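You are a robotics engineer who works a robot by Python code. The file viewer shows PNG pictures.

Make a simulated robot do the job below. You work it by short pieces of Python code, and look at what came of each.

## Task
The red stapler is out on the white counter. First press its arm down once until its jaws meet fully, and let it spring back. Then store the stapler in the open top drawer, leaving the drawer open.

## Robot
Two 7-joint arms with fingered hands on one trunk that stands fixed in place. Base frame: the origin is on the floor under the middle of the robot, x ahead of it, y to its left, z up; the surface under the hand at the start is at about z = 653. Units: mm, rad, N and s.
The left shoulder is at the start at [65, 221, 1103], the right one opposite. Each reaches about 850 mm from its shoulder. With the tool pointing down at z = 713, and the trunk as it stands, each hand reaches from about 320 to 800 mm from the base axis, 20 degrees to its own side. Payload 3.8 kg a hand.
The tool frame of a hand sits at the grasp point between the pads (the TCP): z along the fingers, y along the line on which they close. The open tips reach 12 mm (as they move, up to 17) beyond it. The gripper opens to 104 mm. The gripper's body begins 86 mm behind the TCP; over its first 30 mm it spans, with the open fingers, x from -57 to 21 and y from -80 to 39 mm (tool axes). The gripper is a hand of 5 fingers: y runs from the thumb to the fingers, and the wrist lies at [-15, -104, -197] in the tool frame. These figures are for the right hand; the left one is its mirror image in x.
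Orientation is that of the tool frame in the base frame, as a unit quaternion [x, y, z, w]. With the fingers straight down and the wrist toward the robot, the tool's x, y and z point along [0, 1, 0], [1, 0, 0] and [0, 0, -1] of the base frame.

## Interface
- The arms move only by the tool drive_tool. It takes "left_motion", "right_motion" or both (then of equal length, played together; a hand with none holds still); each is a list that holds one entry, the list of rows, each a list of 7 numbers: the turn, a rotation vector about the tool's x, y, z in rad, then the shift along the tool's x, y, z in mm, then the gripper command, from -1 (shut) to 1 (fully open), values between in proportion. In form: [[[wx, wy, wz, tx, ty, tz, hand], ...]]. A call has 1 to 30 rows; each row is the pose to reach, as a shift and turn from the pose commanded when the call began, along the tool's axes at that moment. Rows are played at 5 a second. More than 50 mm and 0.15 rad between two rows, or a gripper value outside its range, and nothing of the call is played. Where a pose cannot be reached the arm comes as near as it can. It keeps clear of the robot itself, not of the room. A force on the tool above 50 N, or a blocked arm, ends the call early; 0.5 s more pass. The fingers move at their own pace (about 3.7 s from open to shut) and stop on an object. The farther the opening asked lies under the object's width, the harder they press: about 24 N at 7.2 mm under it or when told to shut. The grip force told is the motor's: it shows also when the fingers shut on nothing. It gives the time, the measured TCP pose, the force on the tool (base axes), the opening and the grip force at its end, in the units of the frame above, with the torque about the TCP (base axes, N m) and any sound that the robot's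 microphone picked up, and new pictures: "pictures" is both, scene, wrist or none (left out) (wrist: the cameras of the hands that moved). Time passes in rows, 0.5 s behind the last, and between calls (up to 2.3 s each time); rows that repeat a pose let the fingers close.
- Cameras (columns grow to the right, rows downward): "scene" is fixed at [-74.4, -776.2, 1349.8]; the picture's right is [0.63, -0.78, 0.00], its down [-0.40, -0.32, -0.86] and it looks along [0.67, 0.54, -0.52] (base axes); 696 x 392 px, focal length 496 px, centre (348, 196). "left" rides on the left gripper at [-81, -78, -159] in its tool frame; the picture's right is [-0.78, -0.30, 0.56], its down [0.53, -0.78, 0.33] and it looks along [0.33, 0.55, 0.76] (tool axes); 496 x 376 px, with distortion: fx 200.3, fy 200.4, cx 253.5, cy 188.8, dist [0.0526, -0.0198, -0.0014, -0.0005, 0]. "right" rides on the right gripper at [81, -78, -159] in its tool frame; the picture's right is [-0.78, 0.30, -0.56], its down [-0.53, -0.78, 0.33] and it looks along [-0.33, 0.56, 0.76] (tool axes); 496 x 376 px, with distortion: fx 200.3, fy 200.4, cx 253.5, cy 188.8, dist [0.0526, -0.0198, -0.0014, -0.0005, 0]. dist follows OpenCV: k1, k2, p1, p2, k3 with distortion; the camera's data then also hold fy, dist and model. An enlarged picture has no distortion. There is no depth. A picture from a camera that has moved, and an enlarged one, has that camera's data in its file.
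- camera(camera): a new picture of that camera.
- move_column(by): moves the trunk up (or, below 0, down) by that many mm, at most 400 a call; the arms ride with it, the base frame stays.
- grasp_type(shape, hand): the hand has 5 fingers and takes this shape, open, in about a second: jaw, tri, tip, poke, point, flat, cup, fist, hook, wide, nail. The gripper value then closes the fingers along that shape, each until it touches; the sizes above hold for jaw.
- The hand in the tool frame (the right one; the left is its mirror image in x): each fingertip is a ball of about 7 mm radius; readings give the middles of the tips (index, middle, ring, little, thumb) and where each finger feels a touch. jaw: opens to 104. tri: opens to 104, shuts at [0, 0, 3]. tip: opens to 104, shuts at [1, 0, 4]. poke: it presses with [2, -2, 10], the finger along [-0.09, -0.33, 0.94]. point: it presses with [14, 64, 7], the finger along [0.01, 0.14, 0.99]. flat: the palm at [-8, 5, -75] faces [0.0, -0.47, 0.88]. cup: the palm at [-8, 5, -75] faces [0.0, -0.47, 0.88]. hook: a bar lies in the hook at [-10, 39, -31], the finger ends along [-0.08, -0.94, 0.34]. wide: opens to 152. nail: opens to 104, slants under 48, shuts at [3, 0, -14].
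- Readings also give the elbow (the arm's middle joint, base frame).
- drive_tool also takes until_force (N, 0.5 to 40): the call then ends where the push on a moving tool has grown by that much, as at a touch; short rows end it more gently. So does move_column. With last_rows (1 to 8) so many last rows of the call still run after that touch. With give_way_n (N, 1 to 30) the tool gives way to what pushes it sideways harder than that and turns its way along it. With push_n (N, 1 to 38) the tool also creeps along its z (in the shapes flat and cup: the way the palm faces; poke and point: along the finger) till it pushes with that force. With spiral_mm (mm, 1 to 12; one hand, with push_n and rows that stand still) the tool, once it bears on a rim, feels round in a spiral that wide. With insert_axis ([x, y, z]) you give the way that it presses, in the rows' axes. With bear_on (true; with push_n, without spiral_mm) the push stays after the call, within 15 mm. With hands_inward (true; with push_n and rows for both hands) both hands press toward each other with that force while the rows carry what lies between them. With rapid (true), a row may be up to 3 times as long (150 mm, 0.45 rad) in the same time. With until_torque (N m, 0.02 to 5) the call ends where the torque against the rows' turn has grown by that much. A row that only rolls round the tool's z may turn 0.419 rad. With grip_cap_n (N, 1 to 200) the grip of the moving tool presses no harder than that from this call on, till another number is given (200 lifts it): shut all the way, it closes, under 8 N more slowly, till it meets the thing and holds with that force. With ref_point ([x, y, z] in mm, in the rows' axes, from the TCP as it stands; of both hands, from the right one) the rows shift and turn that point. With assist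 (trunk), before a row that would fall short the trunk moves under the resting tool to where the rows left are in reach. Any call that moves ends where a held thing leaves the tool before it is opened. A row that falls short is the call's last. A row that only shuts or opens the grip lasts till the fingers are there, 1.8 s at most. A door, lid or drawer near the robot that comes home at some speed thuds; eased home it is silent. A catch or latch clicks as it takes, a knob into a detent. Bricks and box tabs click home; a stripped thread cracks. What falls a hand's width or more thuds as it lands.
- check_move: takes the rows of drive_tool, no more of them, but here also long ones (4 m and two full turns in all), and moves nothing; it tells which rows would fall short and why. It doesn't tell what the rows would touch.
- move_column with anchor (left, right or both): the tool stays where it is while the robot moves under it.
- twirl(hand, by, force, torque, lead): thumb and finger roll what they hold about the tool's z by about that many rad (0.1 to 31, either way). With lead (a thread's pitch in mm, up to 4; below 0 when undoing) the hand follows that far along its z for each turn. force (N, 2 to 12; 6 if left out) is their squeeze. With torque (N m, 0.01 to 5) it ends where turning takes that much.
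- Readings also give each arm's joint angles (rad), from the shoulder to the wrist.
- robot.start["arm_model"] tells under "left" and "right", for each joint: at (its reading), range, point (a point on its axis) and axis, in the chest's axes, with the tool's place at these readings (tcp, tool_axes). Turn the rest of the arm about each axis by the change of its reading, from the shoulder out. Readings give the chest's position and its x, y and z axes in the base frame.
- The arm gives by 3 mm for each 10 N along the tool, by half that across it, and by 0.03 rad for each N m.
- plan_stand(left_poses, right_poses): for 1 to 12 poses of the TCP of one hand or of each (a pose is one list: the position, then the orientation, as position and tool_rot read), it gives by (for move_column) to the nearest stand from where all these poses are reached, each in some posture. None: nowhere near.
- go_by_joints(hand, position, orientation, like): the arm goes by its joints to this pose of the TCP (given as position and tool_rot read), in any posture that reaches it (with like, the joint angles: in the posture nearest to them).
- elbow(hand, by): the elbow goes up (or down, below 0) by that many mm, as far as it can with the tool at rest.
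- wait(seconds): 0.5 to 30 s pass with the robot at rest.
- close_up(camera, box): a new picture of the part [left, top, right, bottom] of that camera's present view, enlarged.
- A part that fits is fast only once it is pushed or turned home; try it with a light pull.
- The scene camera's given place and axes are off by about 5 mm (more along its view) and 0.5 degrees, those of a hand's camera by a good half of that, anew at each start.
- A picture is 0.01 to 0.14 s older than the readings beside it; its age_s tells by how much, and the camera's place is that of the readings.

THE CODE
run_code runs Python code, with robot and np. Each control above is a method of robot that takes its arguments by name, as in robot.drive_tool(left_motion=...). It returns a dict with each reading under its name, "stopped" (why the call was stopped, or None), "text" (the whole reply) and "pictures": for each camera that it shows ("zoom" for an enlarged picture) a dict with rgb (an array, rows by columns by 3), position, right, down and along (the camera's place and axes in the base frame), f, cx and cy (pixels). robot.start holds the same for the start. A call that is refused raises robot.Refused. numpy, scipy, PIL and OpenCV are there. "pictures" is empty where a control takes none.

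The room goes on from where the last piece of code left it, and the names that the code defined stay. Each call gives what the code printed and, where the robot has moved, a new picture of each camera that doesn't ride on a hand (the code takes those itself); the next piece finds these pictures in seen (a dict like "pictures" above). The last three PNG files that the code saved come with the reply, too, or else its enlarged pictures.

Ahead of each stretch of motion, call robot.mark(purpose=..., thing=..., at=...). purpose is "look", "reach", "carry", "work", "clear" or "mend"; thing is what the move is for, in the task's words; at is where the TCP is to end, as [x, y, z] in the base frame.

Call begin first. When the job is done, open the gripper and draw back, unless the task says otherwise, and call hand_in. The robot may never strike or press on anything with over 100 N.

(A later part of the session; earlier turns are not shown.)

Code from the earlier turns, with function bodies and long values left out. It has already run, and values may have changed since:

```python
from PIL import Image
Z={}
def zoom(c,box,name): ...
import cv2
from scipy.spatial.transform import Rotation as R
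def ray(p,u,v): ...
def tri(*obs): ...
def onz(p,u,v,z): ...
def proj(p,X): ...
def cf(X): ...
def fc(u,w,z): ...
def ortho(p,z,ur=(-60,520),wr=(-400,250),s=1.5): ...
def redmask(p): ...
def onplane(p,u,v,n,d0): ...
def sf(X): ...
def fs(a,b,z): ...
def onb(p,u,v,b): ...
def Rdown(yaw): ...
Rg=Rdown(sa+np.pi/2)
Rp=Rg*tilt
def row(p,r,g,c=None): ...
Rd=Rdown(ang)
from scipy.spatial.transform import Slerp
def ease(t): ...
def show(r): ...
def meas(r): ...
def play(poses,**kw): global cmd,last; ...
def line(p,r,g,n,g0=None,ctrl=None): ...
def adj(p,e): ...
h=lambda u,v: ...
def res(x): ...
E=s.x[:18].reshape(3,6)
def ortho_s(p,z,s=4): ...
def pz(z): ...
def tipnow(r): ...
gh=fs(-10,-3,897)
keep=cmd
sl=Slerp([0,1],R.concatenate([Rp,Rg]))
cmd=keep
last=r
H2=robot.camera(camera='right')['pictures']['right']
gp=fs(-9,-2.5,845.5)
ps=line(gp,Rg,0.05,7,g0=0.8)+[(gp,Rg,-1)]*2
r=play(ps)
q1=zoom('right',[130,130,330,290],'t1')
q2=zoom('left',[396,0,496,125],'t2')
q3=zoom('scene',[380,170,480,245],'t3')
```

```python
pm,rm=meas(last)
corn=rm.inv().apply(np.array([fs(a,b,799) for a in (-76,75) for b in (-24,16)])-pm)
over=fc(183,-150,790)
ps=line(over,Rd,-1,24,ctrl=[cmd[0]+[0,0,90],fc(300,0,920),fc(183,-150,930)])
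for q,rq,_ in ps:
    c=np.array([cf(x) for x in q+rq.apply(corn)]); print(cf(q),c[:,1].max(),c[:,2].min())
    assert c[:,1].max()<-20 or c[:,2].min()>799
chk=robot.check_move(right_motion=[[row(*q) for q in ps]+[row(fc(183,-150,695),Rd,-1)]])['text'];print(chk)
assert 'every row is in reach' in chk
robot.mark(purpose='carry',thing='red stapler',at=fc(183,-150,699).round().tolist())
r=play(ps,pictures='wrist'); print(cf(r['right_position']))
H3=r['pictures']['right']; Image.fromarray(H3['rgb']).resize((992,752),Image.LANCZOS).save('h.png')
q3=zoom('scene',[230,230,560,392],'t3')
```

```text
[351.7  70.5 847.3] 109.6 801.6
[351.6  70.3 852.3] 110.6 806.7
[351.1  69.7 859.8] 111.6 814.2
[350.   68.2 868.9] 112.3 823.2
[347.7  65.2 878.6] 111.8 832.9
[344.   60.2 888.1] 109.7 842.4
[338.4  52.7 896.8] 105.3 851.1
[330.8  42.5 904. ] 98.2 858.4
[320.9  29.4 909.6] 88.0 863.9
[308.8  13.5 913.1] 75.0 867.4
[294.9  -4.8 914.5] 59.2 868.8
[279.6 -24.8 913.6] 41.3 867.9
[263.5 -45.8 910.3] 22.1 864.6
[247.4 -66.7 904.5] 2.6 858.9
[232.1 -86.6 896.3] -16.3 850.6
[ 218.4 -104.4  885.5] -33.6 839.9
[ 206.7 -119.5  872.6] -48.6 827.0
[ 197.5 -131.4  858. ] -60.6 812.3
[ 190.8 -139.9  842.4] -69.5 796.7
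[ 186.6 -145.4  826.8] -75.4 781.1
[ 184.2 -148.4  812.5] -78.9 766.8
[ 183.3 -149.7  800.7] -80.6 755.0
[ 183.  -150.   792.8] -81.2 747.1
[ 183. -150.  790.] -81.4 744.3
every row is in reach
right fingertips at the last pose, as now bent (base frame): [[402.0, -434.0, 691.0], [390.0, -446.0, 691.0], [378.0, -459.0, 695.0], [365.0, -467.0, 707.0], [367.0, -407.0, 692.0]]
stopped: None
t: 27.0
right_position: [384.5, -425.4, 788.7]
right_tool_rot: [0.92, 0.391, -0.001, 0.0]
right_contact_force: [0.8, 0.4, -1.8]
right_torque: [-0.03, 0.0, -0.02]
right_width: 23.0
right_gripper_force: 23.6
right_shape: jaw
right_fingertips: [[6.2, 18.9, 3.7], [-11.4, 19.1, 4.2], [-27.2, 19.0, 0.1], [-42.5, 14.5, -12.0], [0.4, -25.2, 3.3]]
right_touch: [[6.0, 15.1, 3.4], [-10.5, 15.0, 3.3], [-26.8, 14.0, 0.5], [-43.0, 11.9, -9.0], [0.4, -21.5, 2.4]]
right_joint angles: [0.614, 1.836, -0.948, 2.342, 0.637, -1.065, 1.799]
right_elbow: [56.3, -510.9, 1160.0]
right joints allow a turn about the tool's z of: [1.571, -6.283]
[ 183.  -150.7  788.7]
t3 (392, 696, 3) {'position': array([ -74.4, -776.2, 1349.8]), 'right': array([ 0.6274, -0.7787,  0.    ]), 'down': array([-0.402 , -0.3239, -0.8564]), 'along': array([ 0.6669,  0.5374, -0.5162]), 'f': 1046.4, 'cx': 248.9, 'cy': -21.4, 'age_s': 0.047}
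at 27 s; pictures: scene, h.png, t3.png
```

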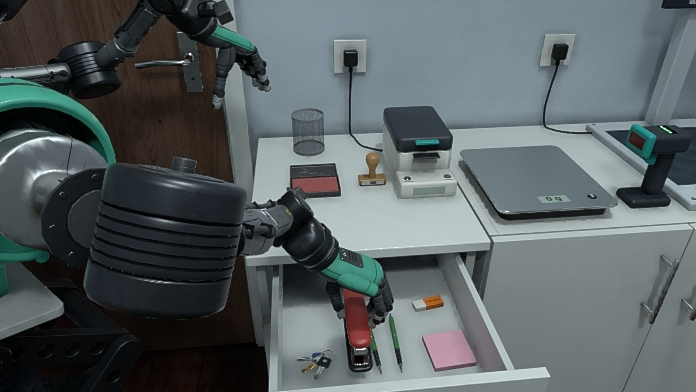

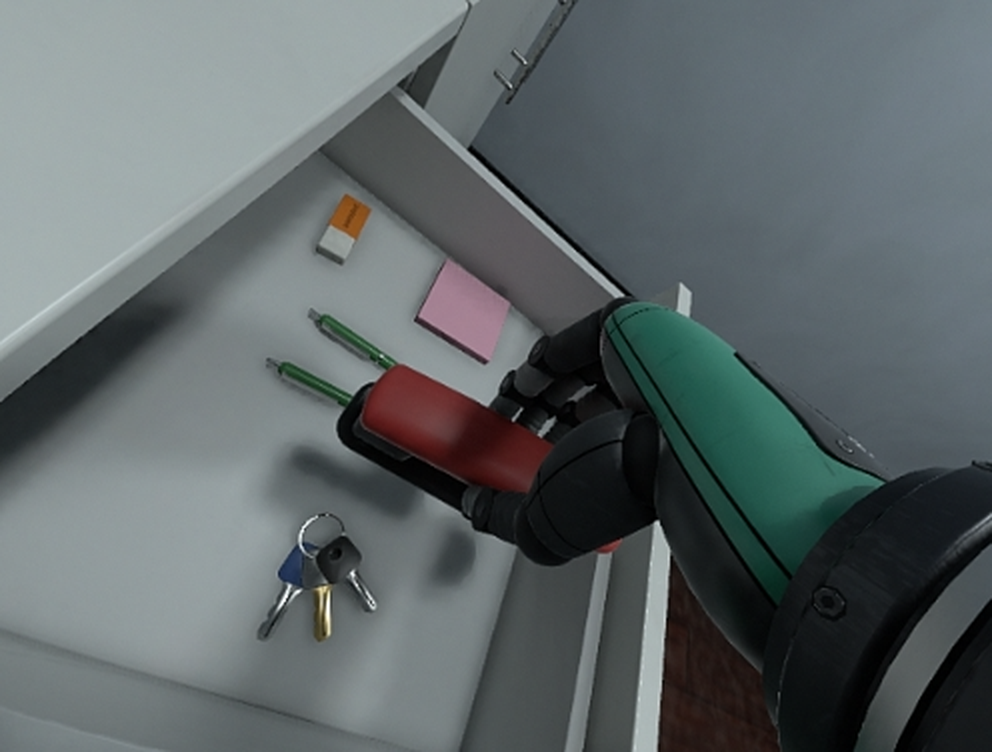

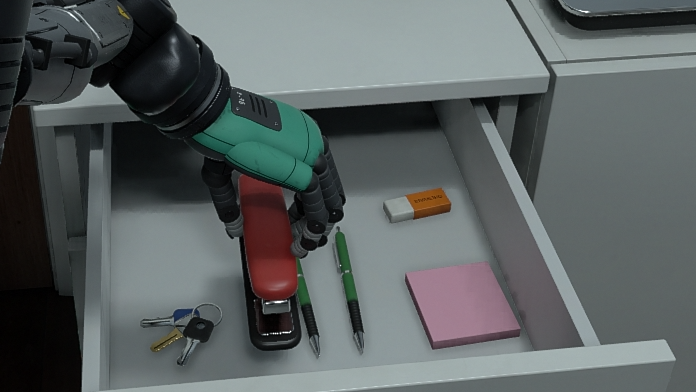

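```python
h3=adj(H3,E[2]); s3=adj(Z['t3'],E[0])
print('ring',cf(onz(h3,326/2,513/2,655)),cf(onz(s3,222,314,655)),'pen',cf(onz(h3,340/2,404/2,657)),cf(onz(s3,301,310,657)),'wall',cf(onz(h3,490/2,640/2,653)))
print('nose',cf(onz(s3,252,345,748)),cf(onz(s3,301,342,748)))
pm,rm=meas(last); cw=pm+rm.apply(corn); print([cf(x) for x in cw])
ims=[]
for p,k in ((h3,2),(s3,2)):
    im=cv2.resize(p['rgb'],None,fx=k,fy=k,interpolation=cv2.INTER_CUBIC)
    for dz,col in ((0,(0,255,255)),(653-cw[:,2].mean(),(255,255,0))):
        cv2.polylines(im,[(proj(p,cw[[0,1,3,2]]+[0,0,dz])*k).round().astype(np.int32)],True,col,1)
    Image.fromarray(im).save(f'f{len(ims)}.png'); ims.append(im)
```

```text
ring [ 149.8 -114.9  655. ] [ 149.7 -115.1  655. ] pen [216.5 -85.4 657. ] [ 216.7 -120.8  657. ] wall [ 119.3 -262.2  653. ]
nose [ 161.1 -226.7  748. ] [ 196.2 -228.4  748. ]
[array([160.8, -82.3, 743.6]), array([200.8, -82.1, 743.6]), array([ 161.4, -233.3,  743.2]), array([ 201.4, -233.1,  743.2])]
at 27 s; pictures: f0.png, f1.png
```

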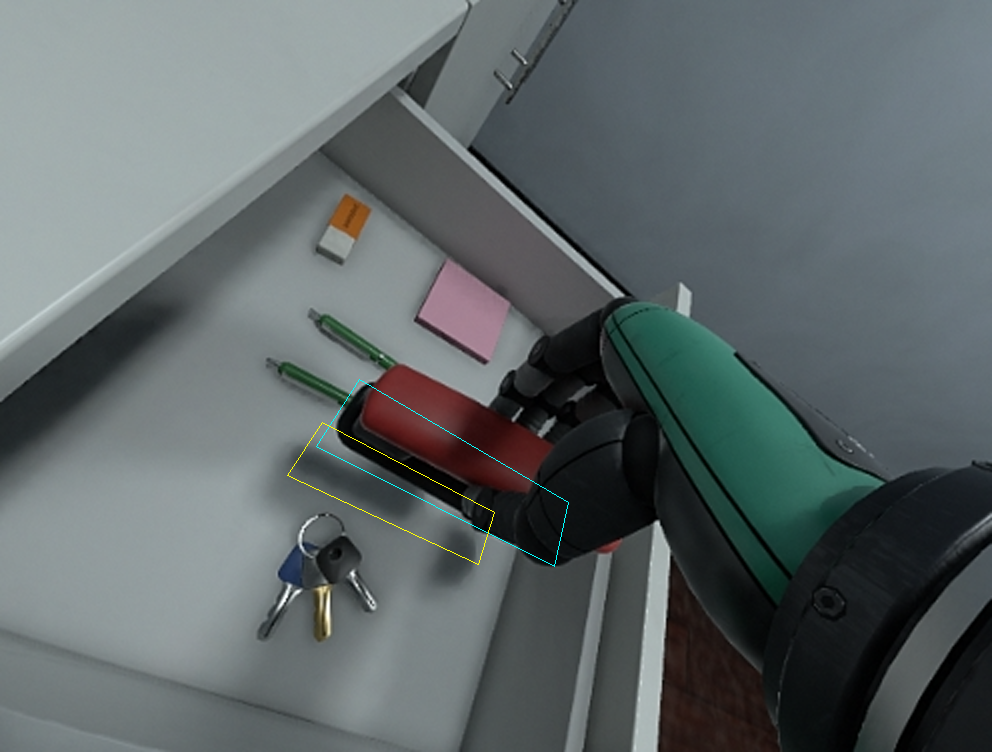

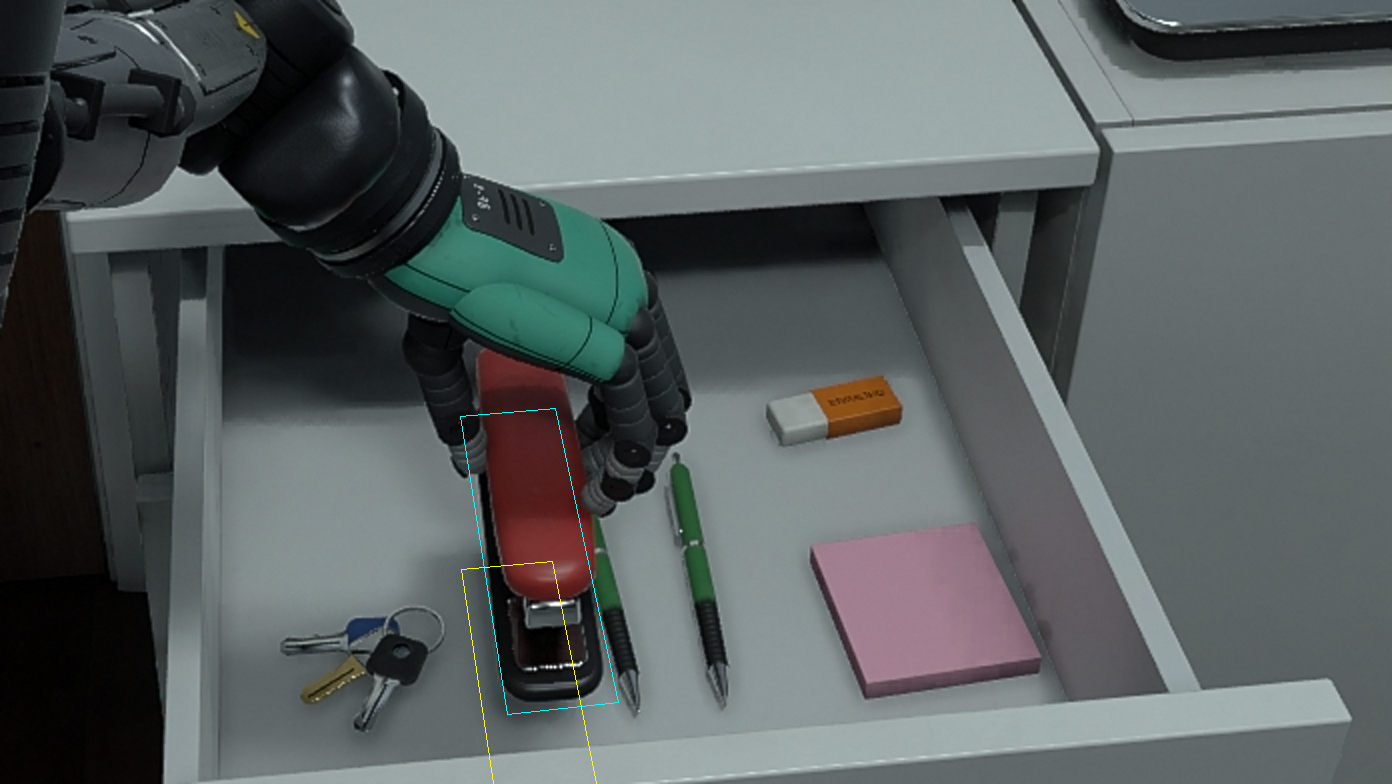

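```python
pl=fc(185,-150,698.5)
c0=cmd[0].copy(); ps=[]
for i,z in enumerate((786,776,761,744,729,717,709,704,701,699.5,698.5,698.5,698.5)):
    k=min(1,(i+1)/5); q=c0*(1-k)+pl*k; q[2]=z; ps.append((q,Rd,-1))
r=play(ps); print(cf(r['right_position']))
q1=zoom('right',[120,150,320,310],'t1'); q3=zoom('scene',[280,310,420,392],'t3')
```

```text
stopped: None
t: 29.7
right_position: [387.2, -426.2, 699.4]
right_tool_rot: [0.92, 0.391, -0.002, -0.001]
right_contact_force: [0.6, 0.0, 0.0]
right_mean force: [0.29, 0.12, -0.84]
right_torque: [-0.01, 0.1, -0.02]
right_width: 23.0
right_gripper_force: 24.4
right_shape: jaw
right_fingertips: [[6.2, 18.9, 3.7], [-11.4, 19.1, 4.2], [-27.2, 19.0, 0.1], [-42.5, 14.5, -12.0], [0.4, -25.2, 3.3]]
right_touch: [[6.2, 14.8, 3.4], [-10.1, 15.3, 3.0], [-27.3, 13.3, 0.1], [-42.5, 12.4, -9.7], [0.2, -20.1, 2.4]]
right_joint angles: [0.508, 1.607, -1.042, 2.162, 0.377, -1.044, 1.895]
right_elbow: [84.0, -514.4, 1094.6]
right joints allow a turn about the tool's z of: [1.745, -6.283]
[ 185.5 -149.4  699.4]
t1 (375, 496, 3) {'position': array([ 387.7, -312.3,  856.7]), 'right': array([-0.3229, -0.7649,  0.5573]), 'down': array([-0.9318,  0.1538, -0.3287]), 'along': array([ 0.1657, -0.6255, -0.7625]), 'f': 475.9, 'cx': 324.8, 'cy': 91.5, 'age_s': 0.038}
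t3 (392, 696, 3) {'position': array([ -74.4, -776.2, 1349.8]), 'right': array([ 0.6274, -0.7787,  0.    ]), 'down': array([-0.402 , -0.3239, -0.8564]), 'along': array([ 0.6669,  0.5374, -0.5162]), 'f': 2371.9, 'cx': 338.4, 'cy': -545.0, 'age_s': 0.028}
at 30 s; pictures: scene, t1.png, t3.png
```

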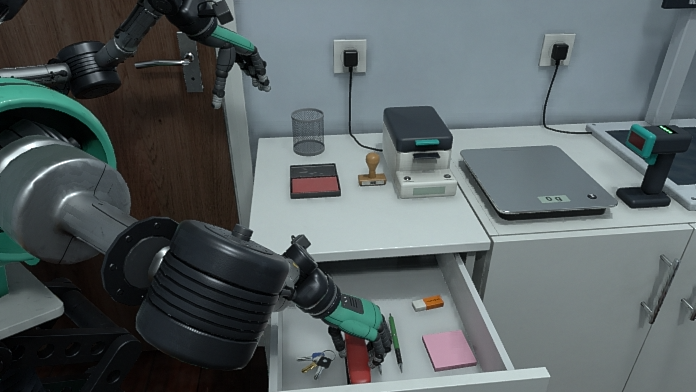

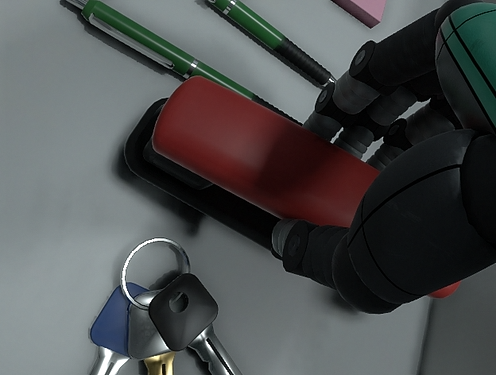

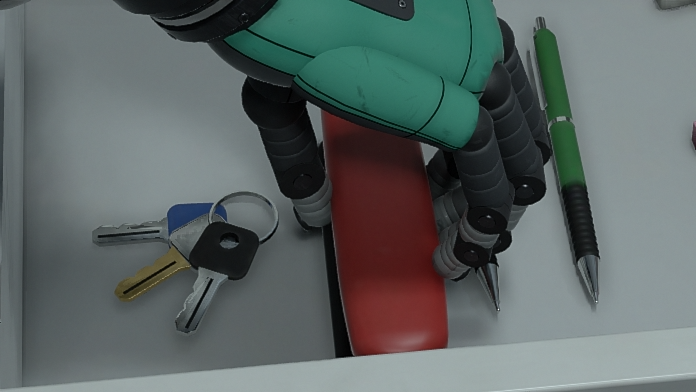

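```python
pl=fc(185,-150,696)
r=play([(pl,Rd,-1)]); print(cf(r['right_position']))
up=fc(185,-150,900)
robot.mark(purpose='clear',thing='red stapler',at=up.round().tolist())
r=play([(pl,Rd,0.25)])
assert r['right_width']>50
r=play(line(up,Rd,1,11,g0=0.25),pictures='wrist')
H4=r['pictures']['right']; Image.fromarray(H4['rgb']).resize((992,752),Image.LANCZOS).save('h.png')
q1=zoom('right',[90,190,250,310],'t1'); q3=zoom('scene',[230,230,560,392],'t3')
```

```text
stopped: None
t: 30.4
right_position: [385.2, -425.8, 696.6]
right_tool_rot: [0.921, 0.391, 0.0, 0.0]
right_contact_force: [2.2, -1.0, 2.2]
right_torque: [0.04, 0.03, -0.03]
right_width: 22.4
right_gripper_force: 24.0
right_shape: jaw
right_fingertips: [[6.5, 19.1, 4.5], [-11.0, 20.0, 4.2], [-27.9, 18.7, 0.0], [-41.6, 15.0, -11.5], [1.1, -25.0, 3.1]]
right_touch: [[7.3, 14.8, 5.1], [-10.8, 14.8, 3.3], [-28.3, 14.4, -0.4], [-41.8, 11.6, -7.6], [0.0, -20.6, 3.3]]
right_joint angles: [0.506, 1.607, -1.044, 2.161, 0.372, -1.04, 1.901]
right_elbow: [84.3, -516.7, 1093.0]
right joints allow a turn about the tool's z of: [1.745, -6.283]
[ 183.8 -150.5  696.6]
stopped: None
t: 32.7
right_position: [386.3, -427.0, 697.7]
right_tool_rot: [0.92, 0.391, -0.001, -0.001]
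right_contact_force: [0.3, -0.1, -0.5]
right_mean force: [0.16, -0.1, 0.01]
right_torque: [0.01, -0.01, 0.03]
right_width: 68.1
right_gripper_force: 0.1
right_shape: jaw
right_fingertips: [[6.1, 40.3, 5.0], [-11.0, 39.1, 4.0], [-27.6, 39.5, 0.6], [-42.8, 41.5, -12.2], [-0.4, -41.0, 3.2]]
right_joint angles: [0.508, 1.607, -1.042, 2.162, 0.377, -1.04, 1.897]
right_elbow: [83.0, -514.4, 1093.9]
right joints allow a turn about the tool's z of: [1.745, -6.283]
stopped: None
t: 35.4
right_position: [384.6, -425.7, 899.3]
right_tool_rot: [0.921, 0.391, -0.002, 0.0]
right_contact_force: [-0.4, -0.3, -0.6]
right_torque: [0.01, 0.0, 0.01]
right_width: 100.9
right_gripper_force: 0.1
right_shape: jaw
right_fingertips: [[6.1, 54.0, 3.7], [-10.8, 58.5, 3.8], [-27.6, 59.3, 0.1], [-42.4, 56.4, -19.0], [0.2, -59.2, 2.1]]
right_joint angles: [0.761, 2.061, -0.756, 2.424, 1.051, -1.091, 1.585]
right_elbow: [18.7, -489.6, 1211.8]
right joints allow a turn about the tool's z of: [0.698, -0.698]
t1 (375, 496, 3) {'position': array([ 387.2, -313.1, 1058.2]), 'right': array([-0.3243, -0.7627,  0.5595]), 'down': array([-0.9313,  0.1538, -0.3302]), 'along': array([ 0.1658, -0.6282, -0.7602]), 'f': 635.3, 'cx': 505.9, 'cy': -4.0, 'age_s': 0.048}
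t3 (392, 696, 3) {'position': array([ -74.4, -776.2, 1349.8]), 'right': array([ 0.6274, -0.7787,  0.    ]), 'down': array([-0.402 , -0.3239, -0.8564]), 'along': array([ 0.6669,  0.5374, -0.5162]), 'f': 1046.4, 'cx': 248.9, 'cy': -21.4, 'age_s': 0.038}
at 35 s; pictures: scene, h.png, t1.png, t3.png
```

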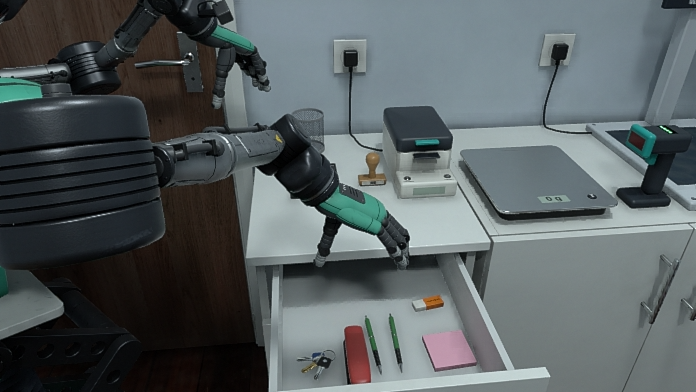

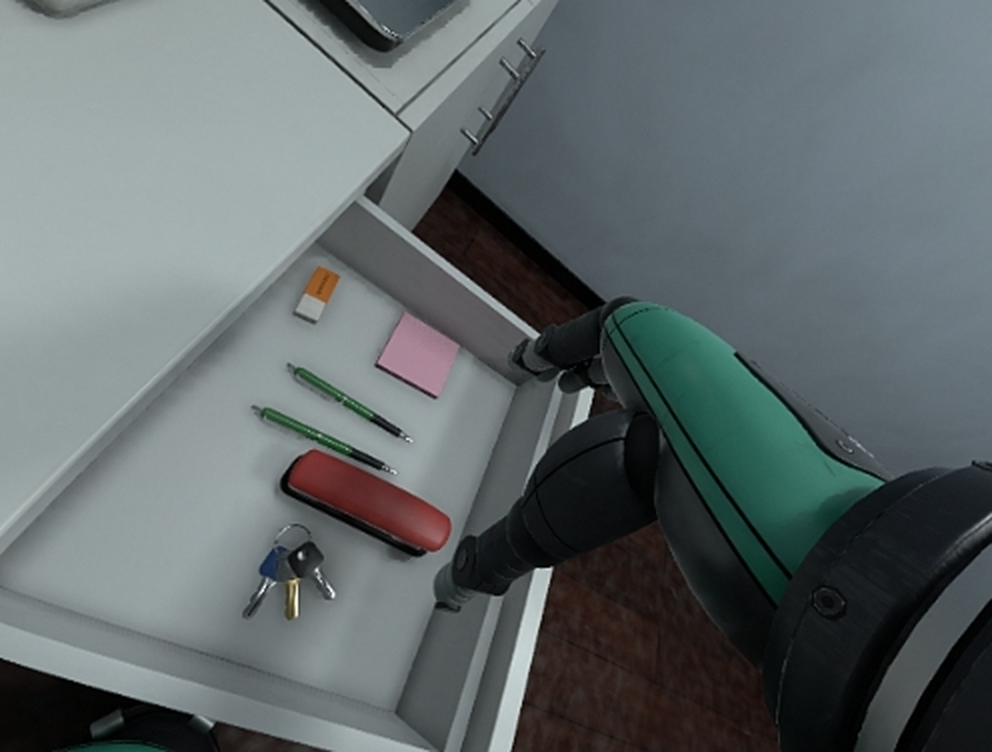

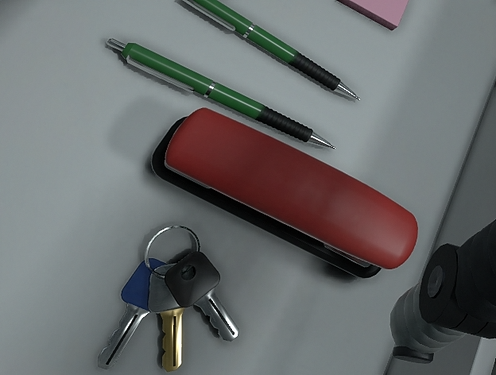

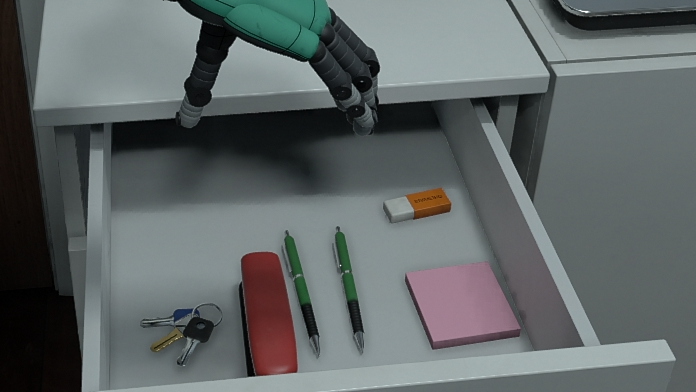

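Request:
hand_in()

```text
Handed in.
```

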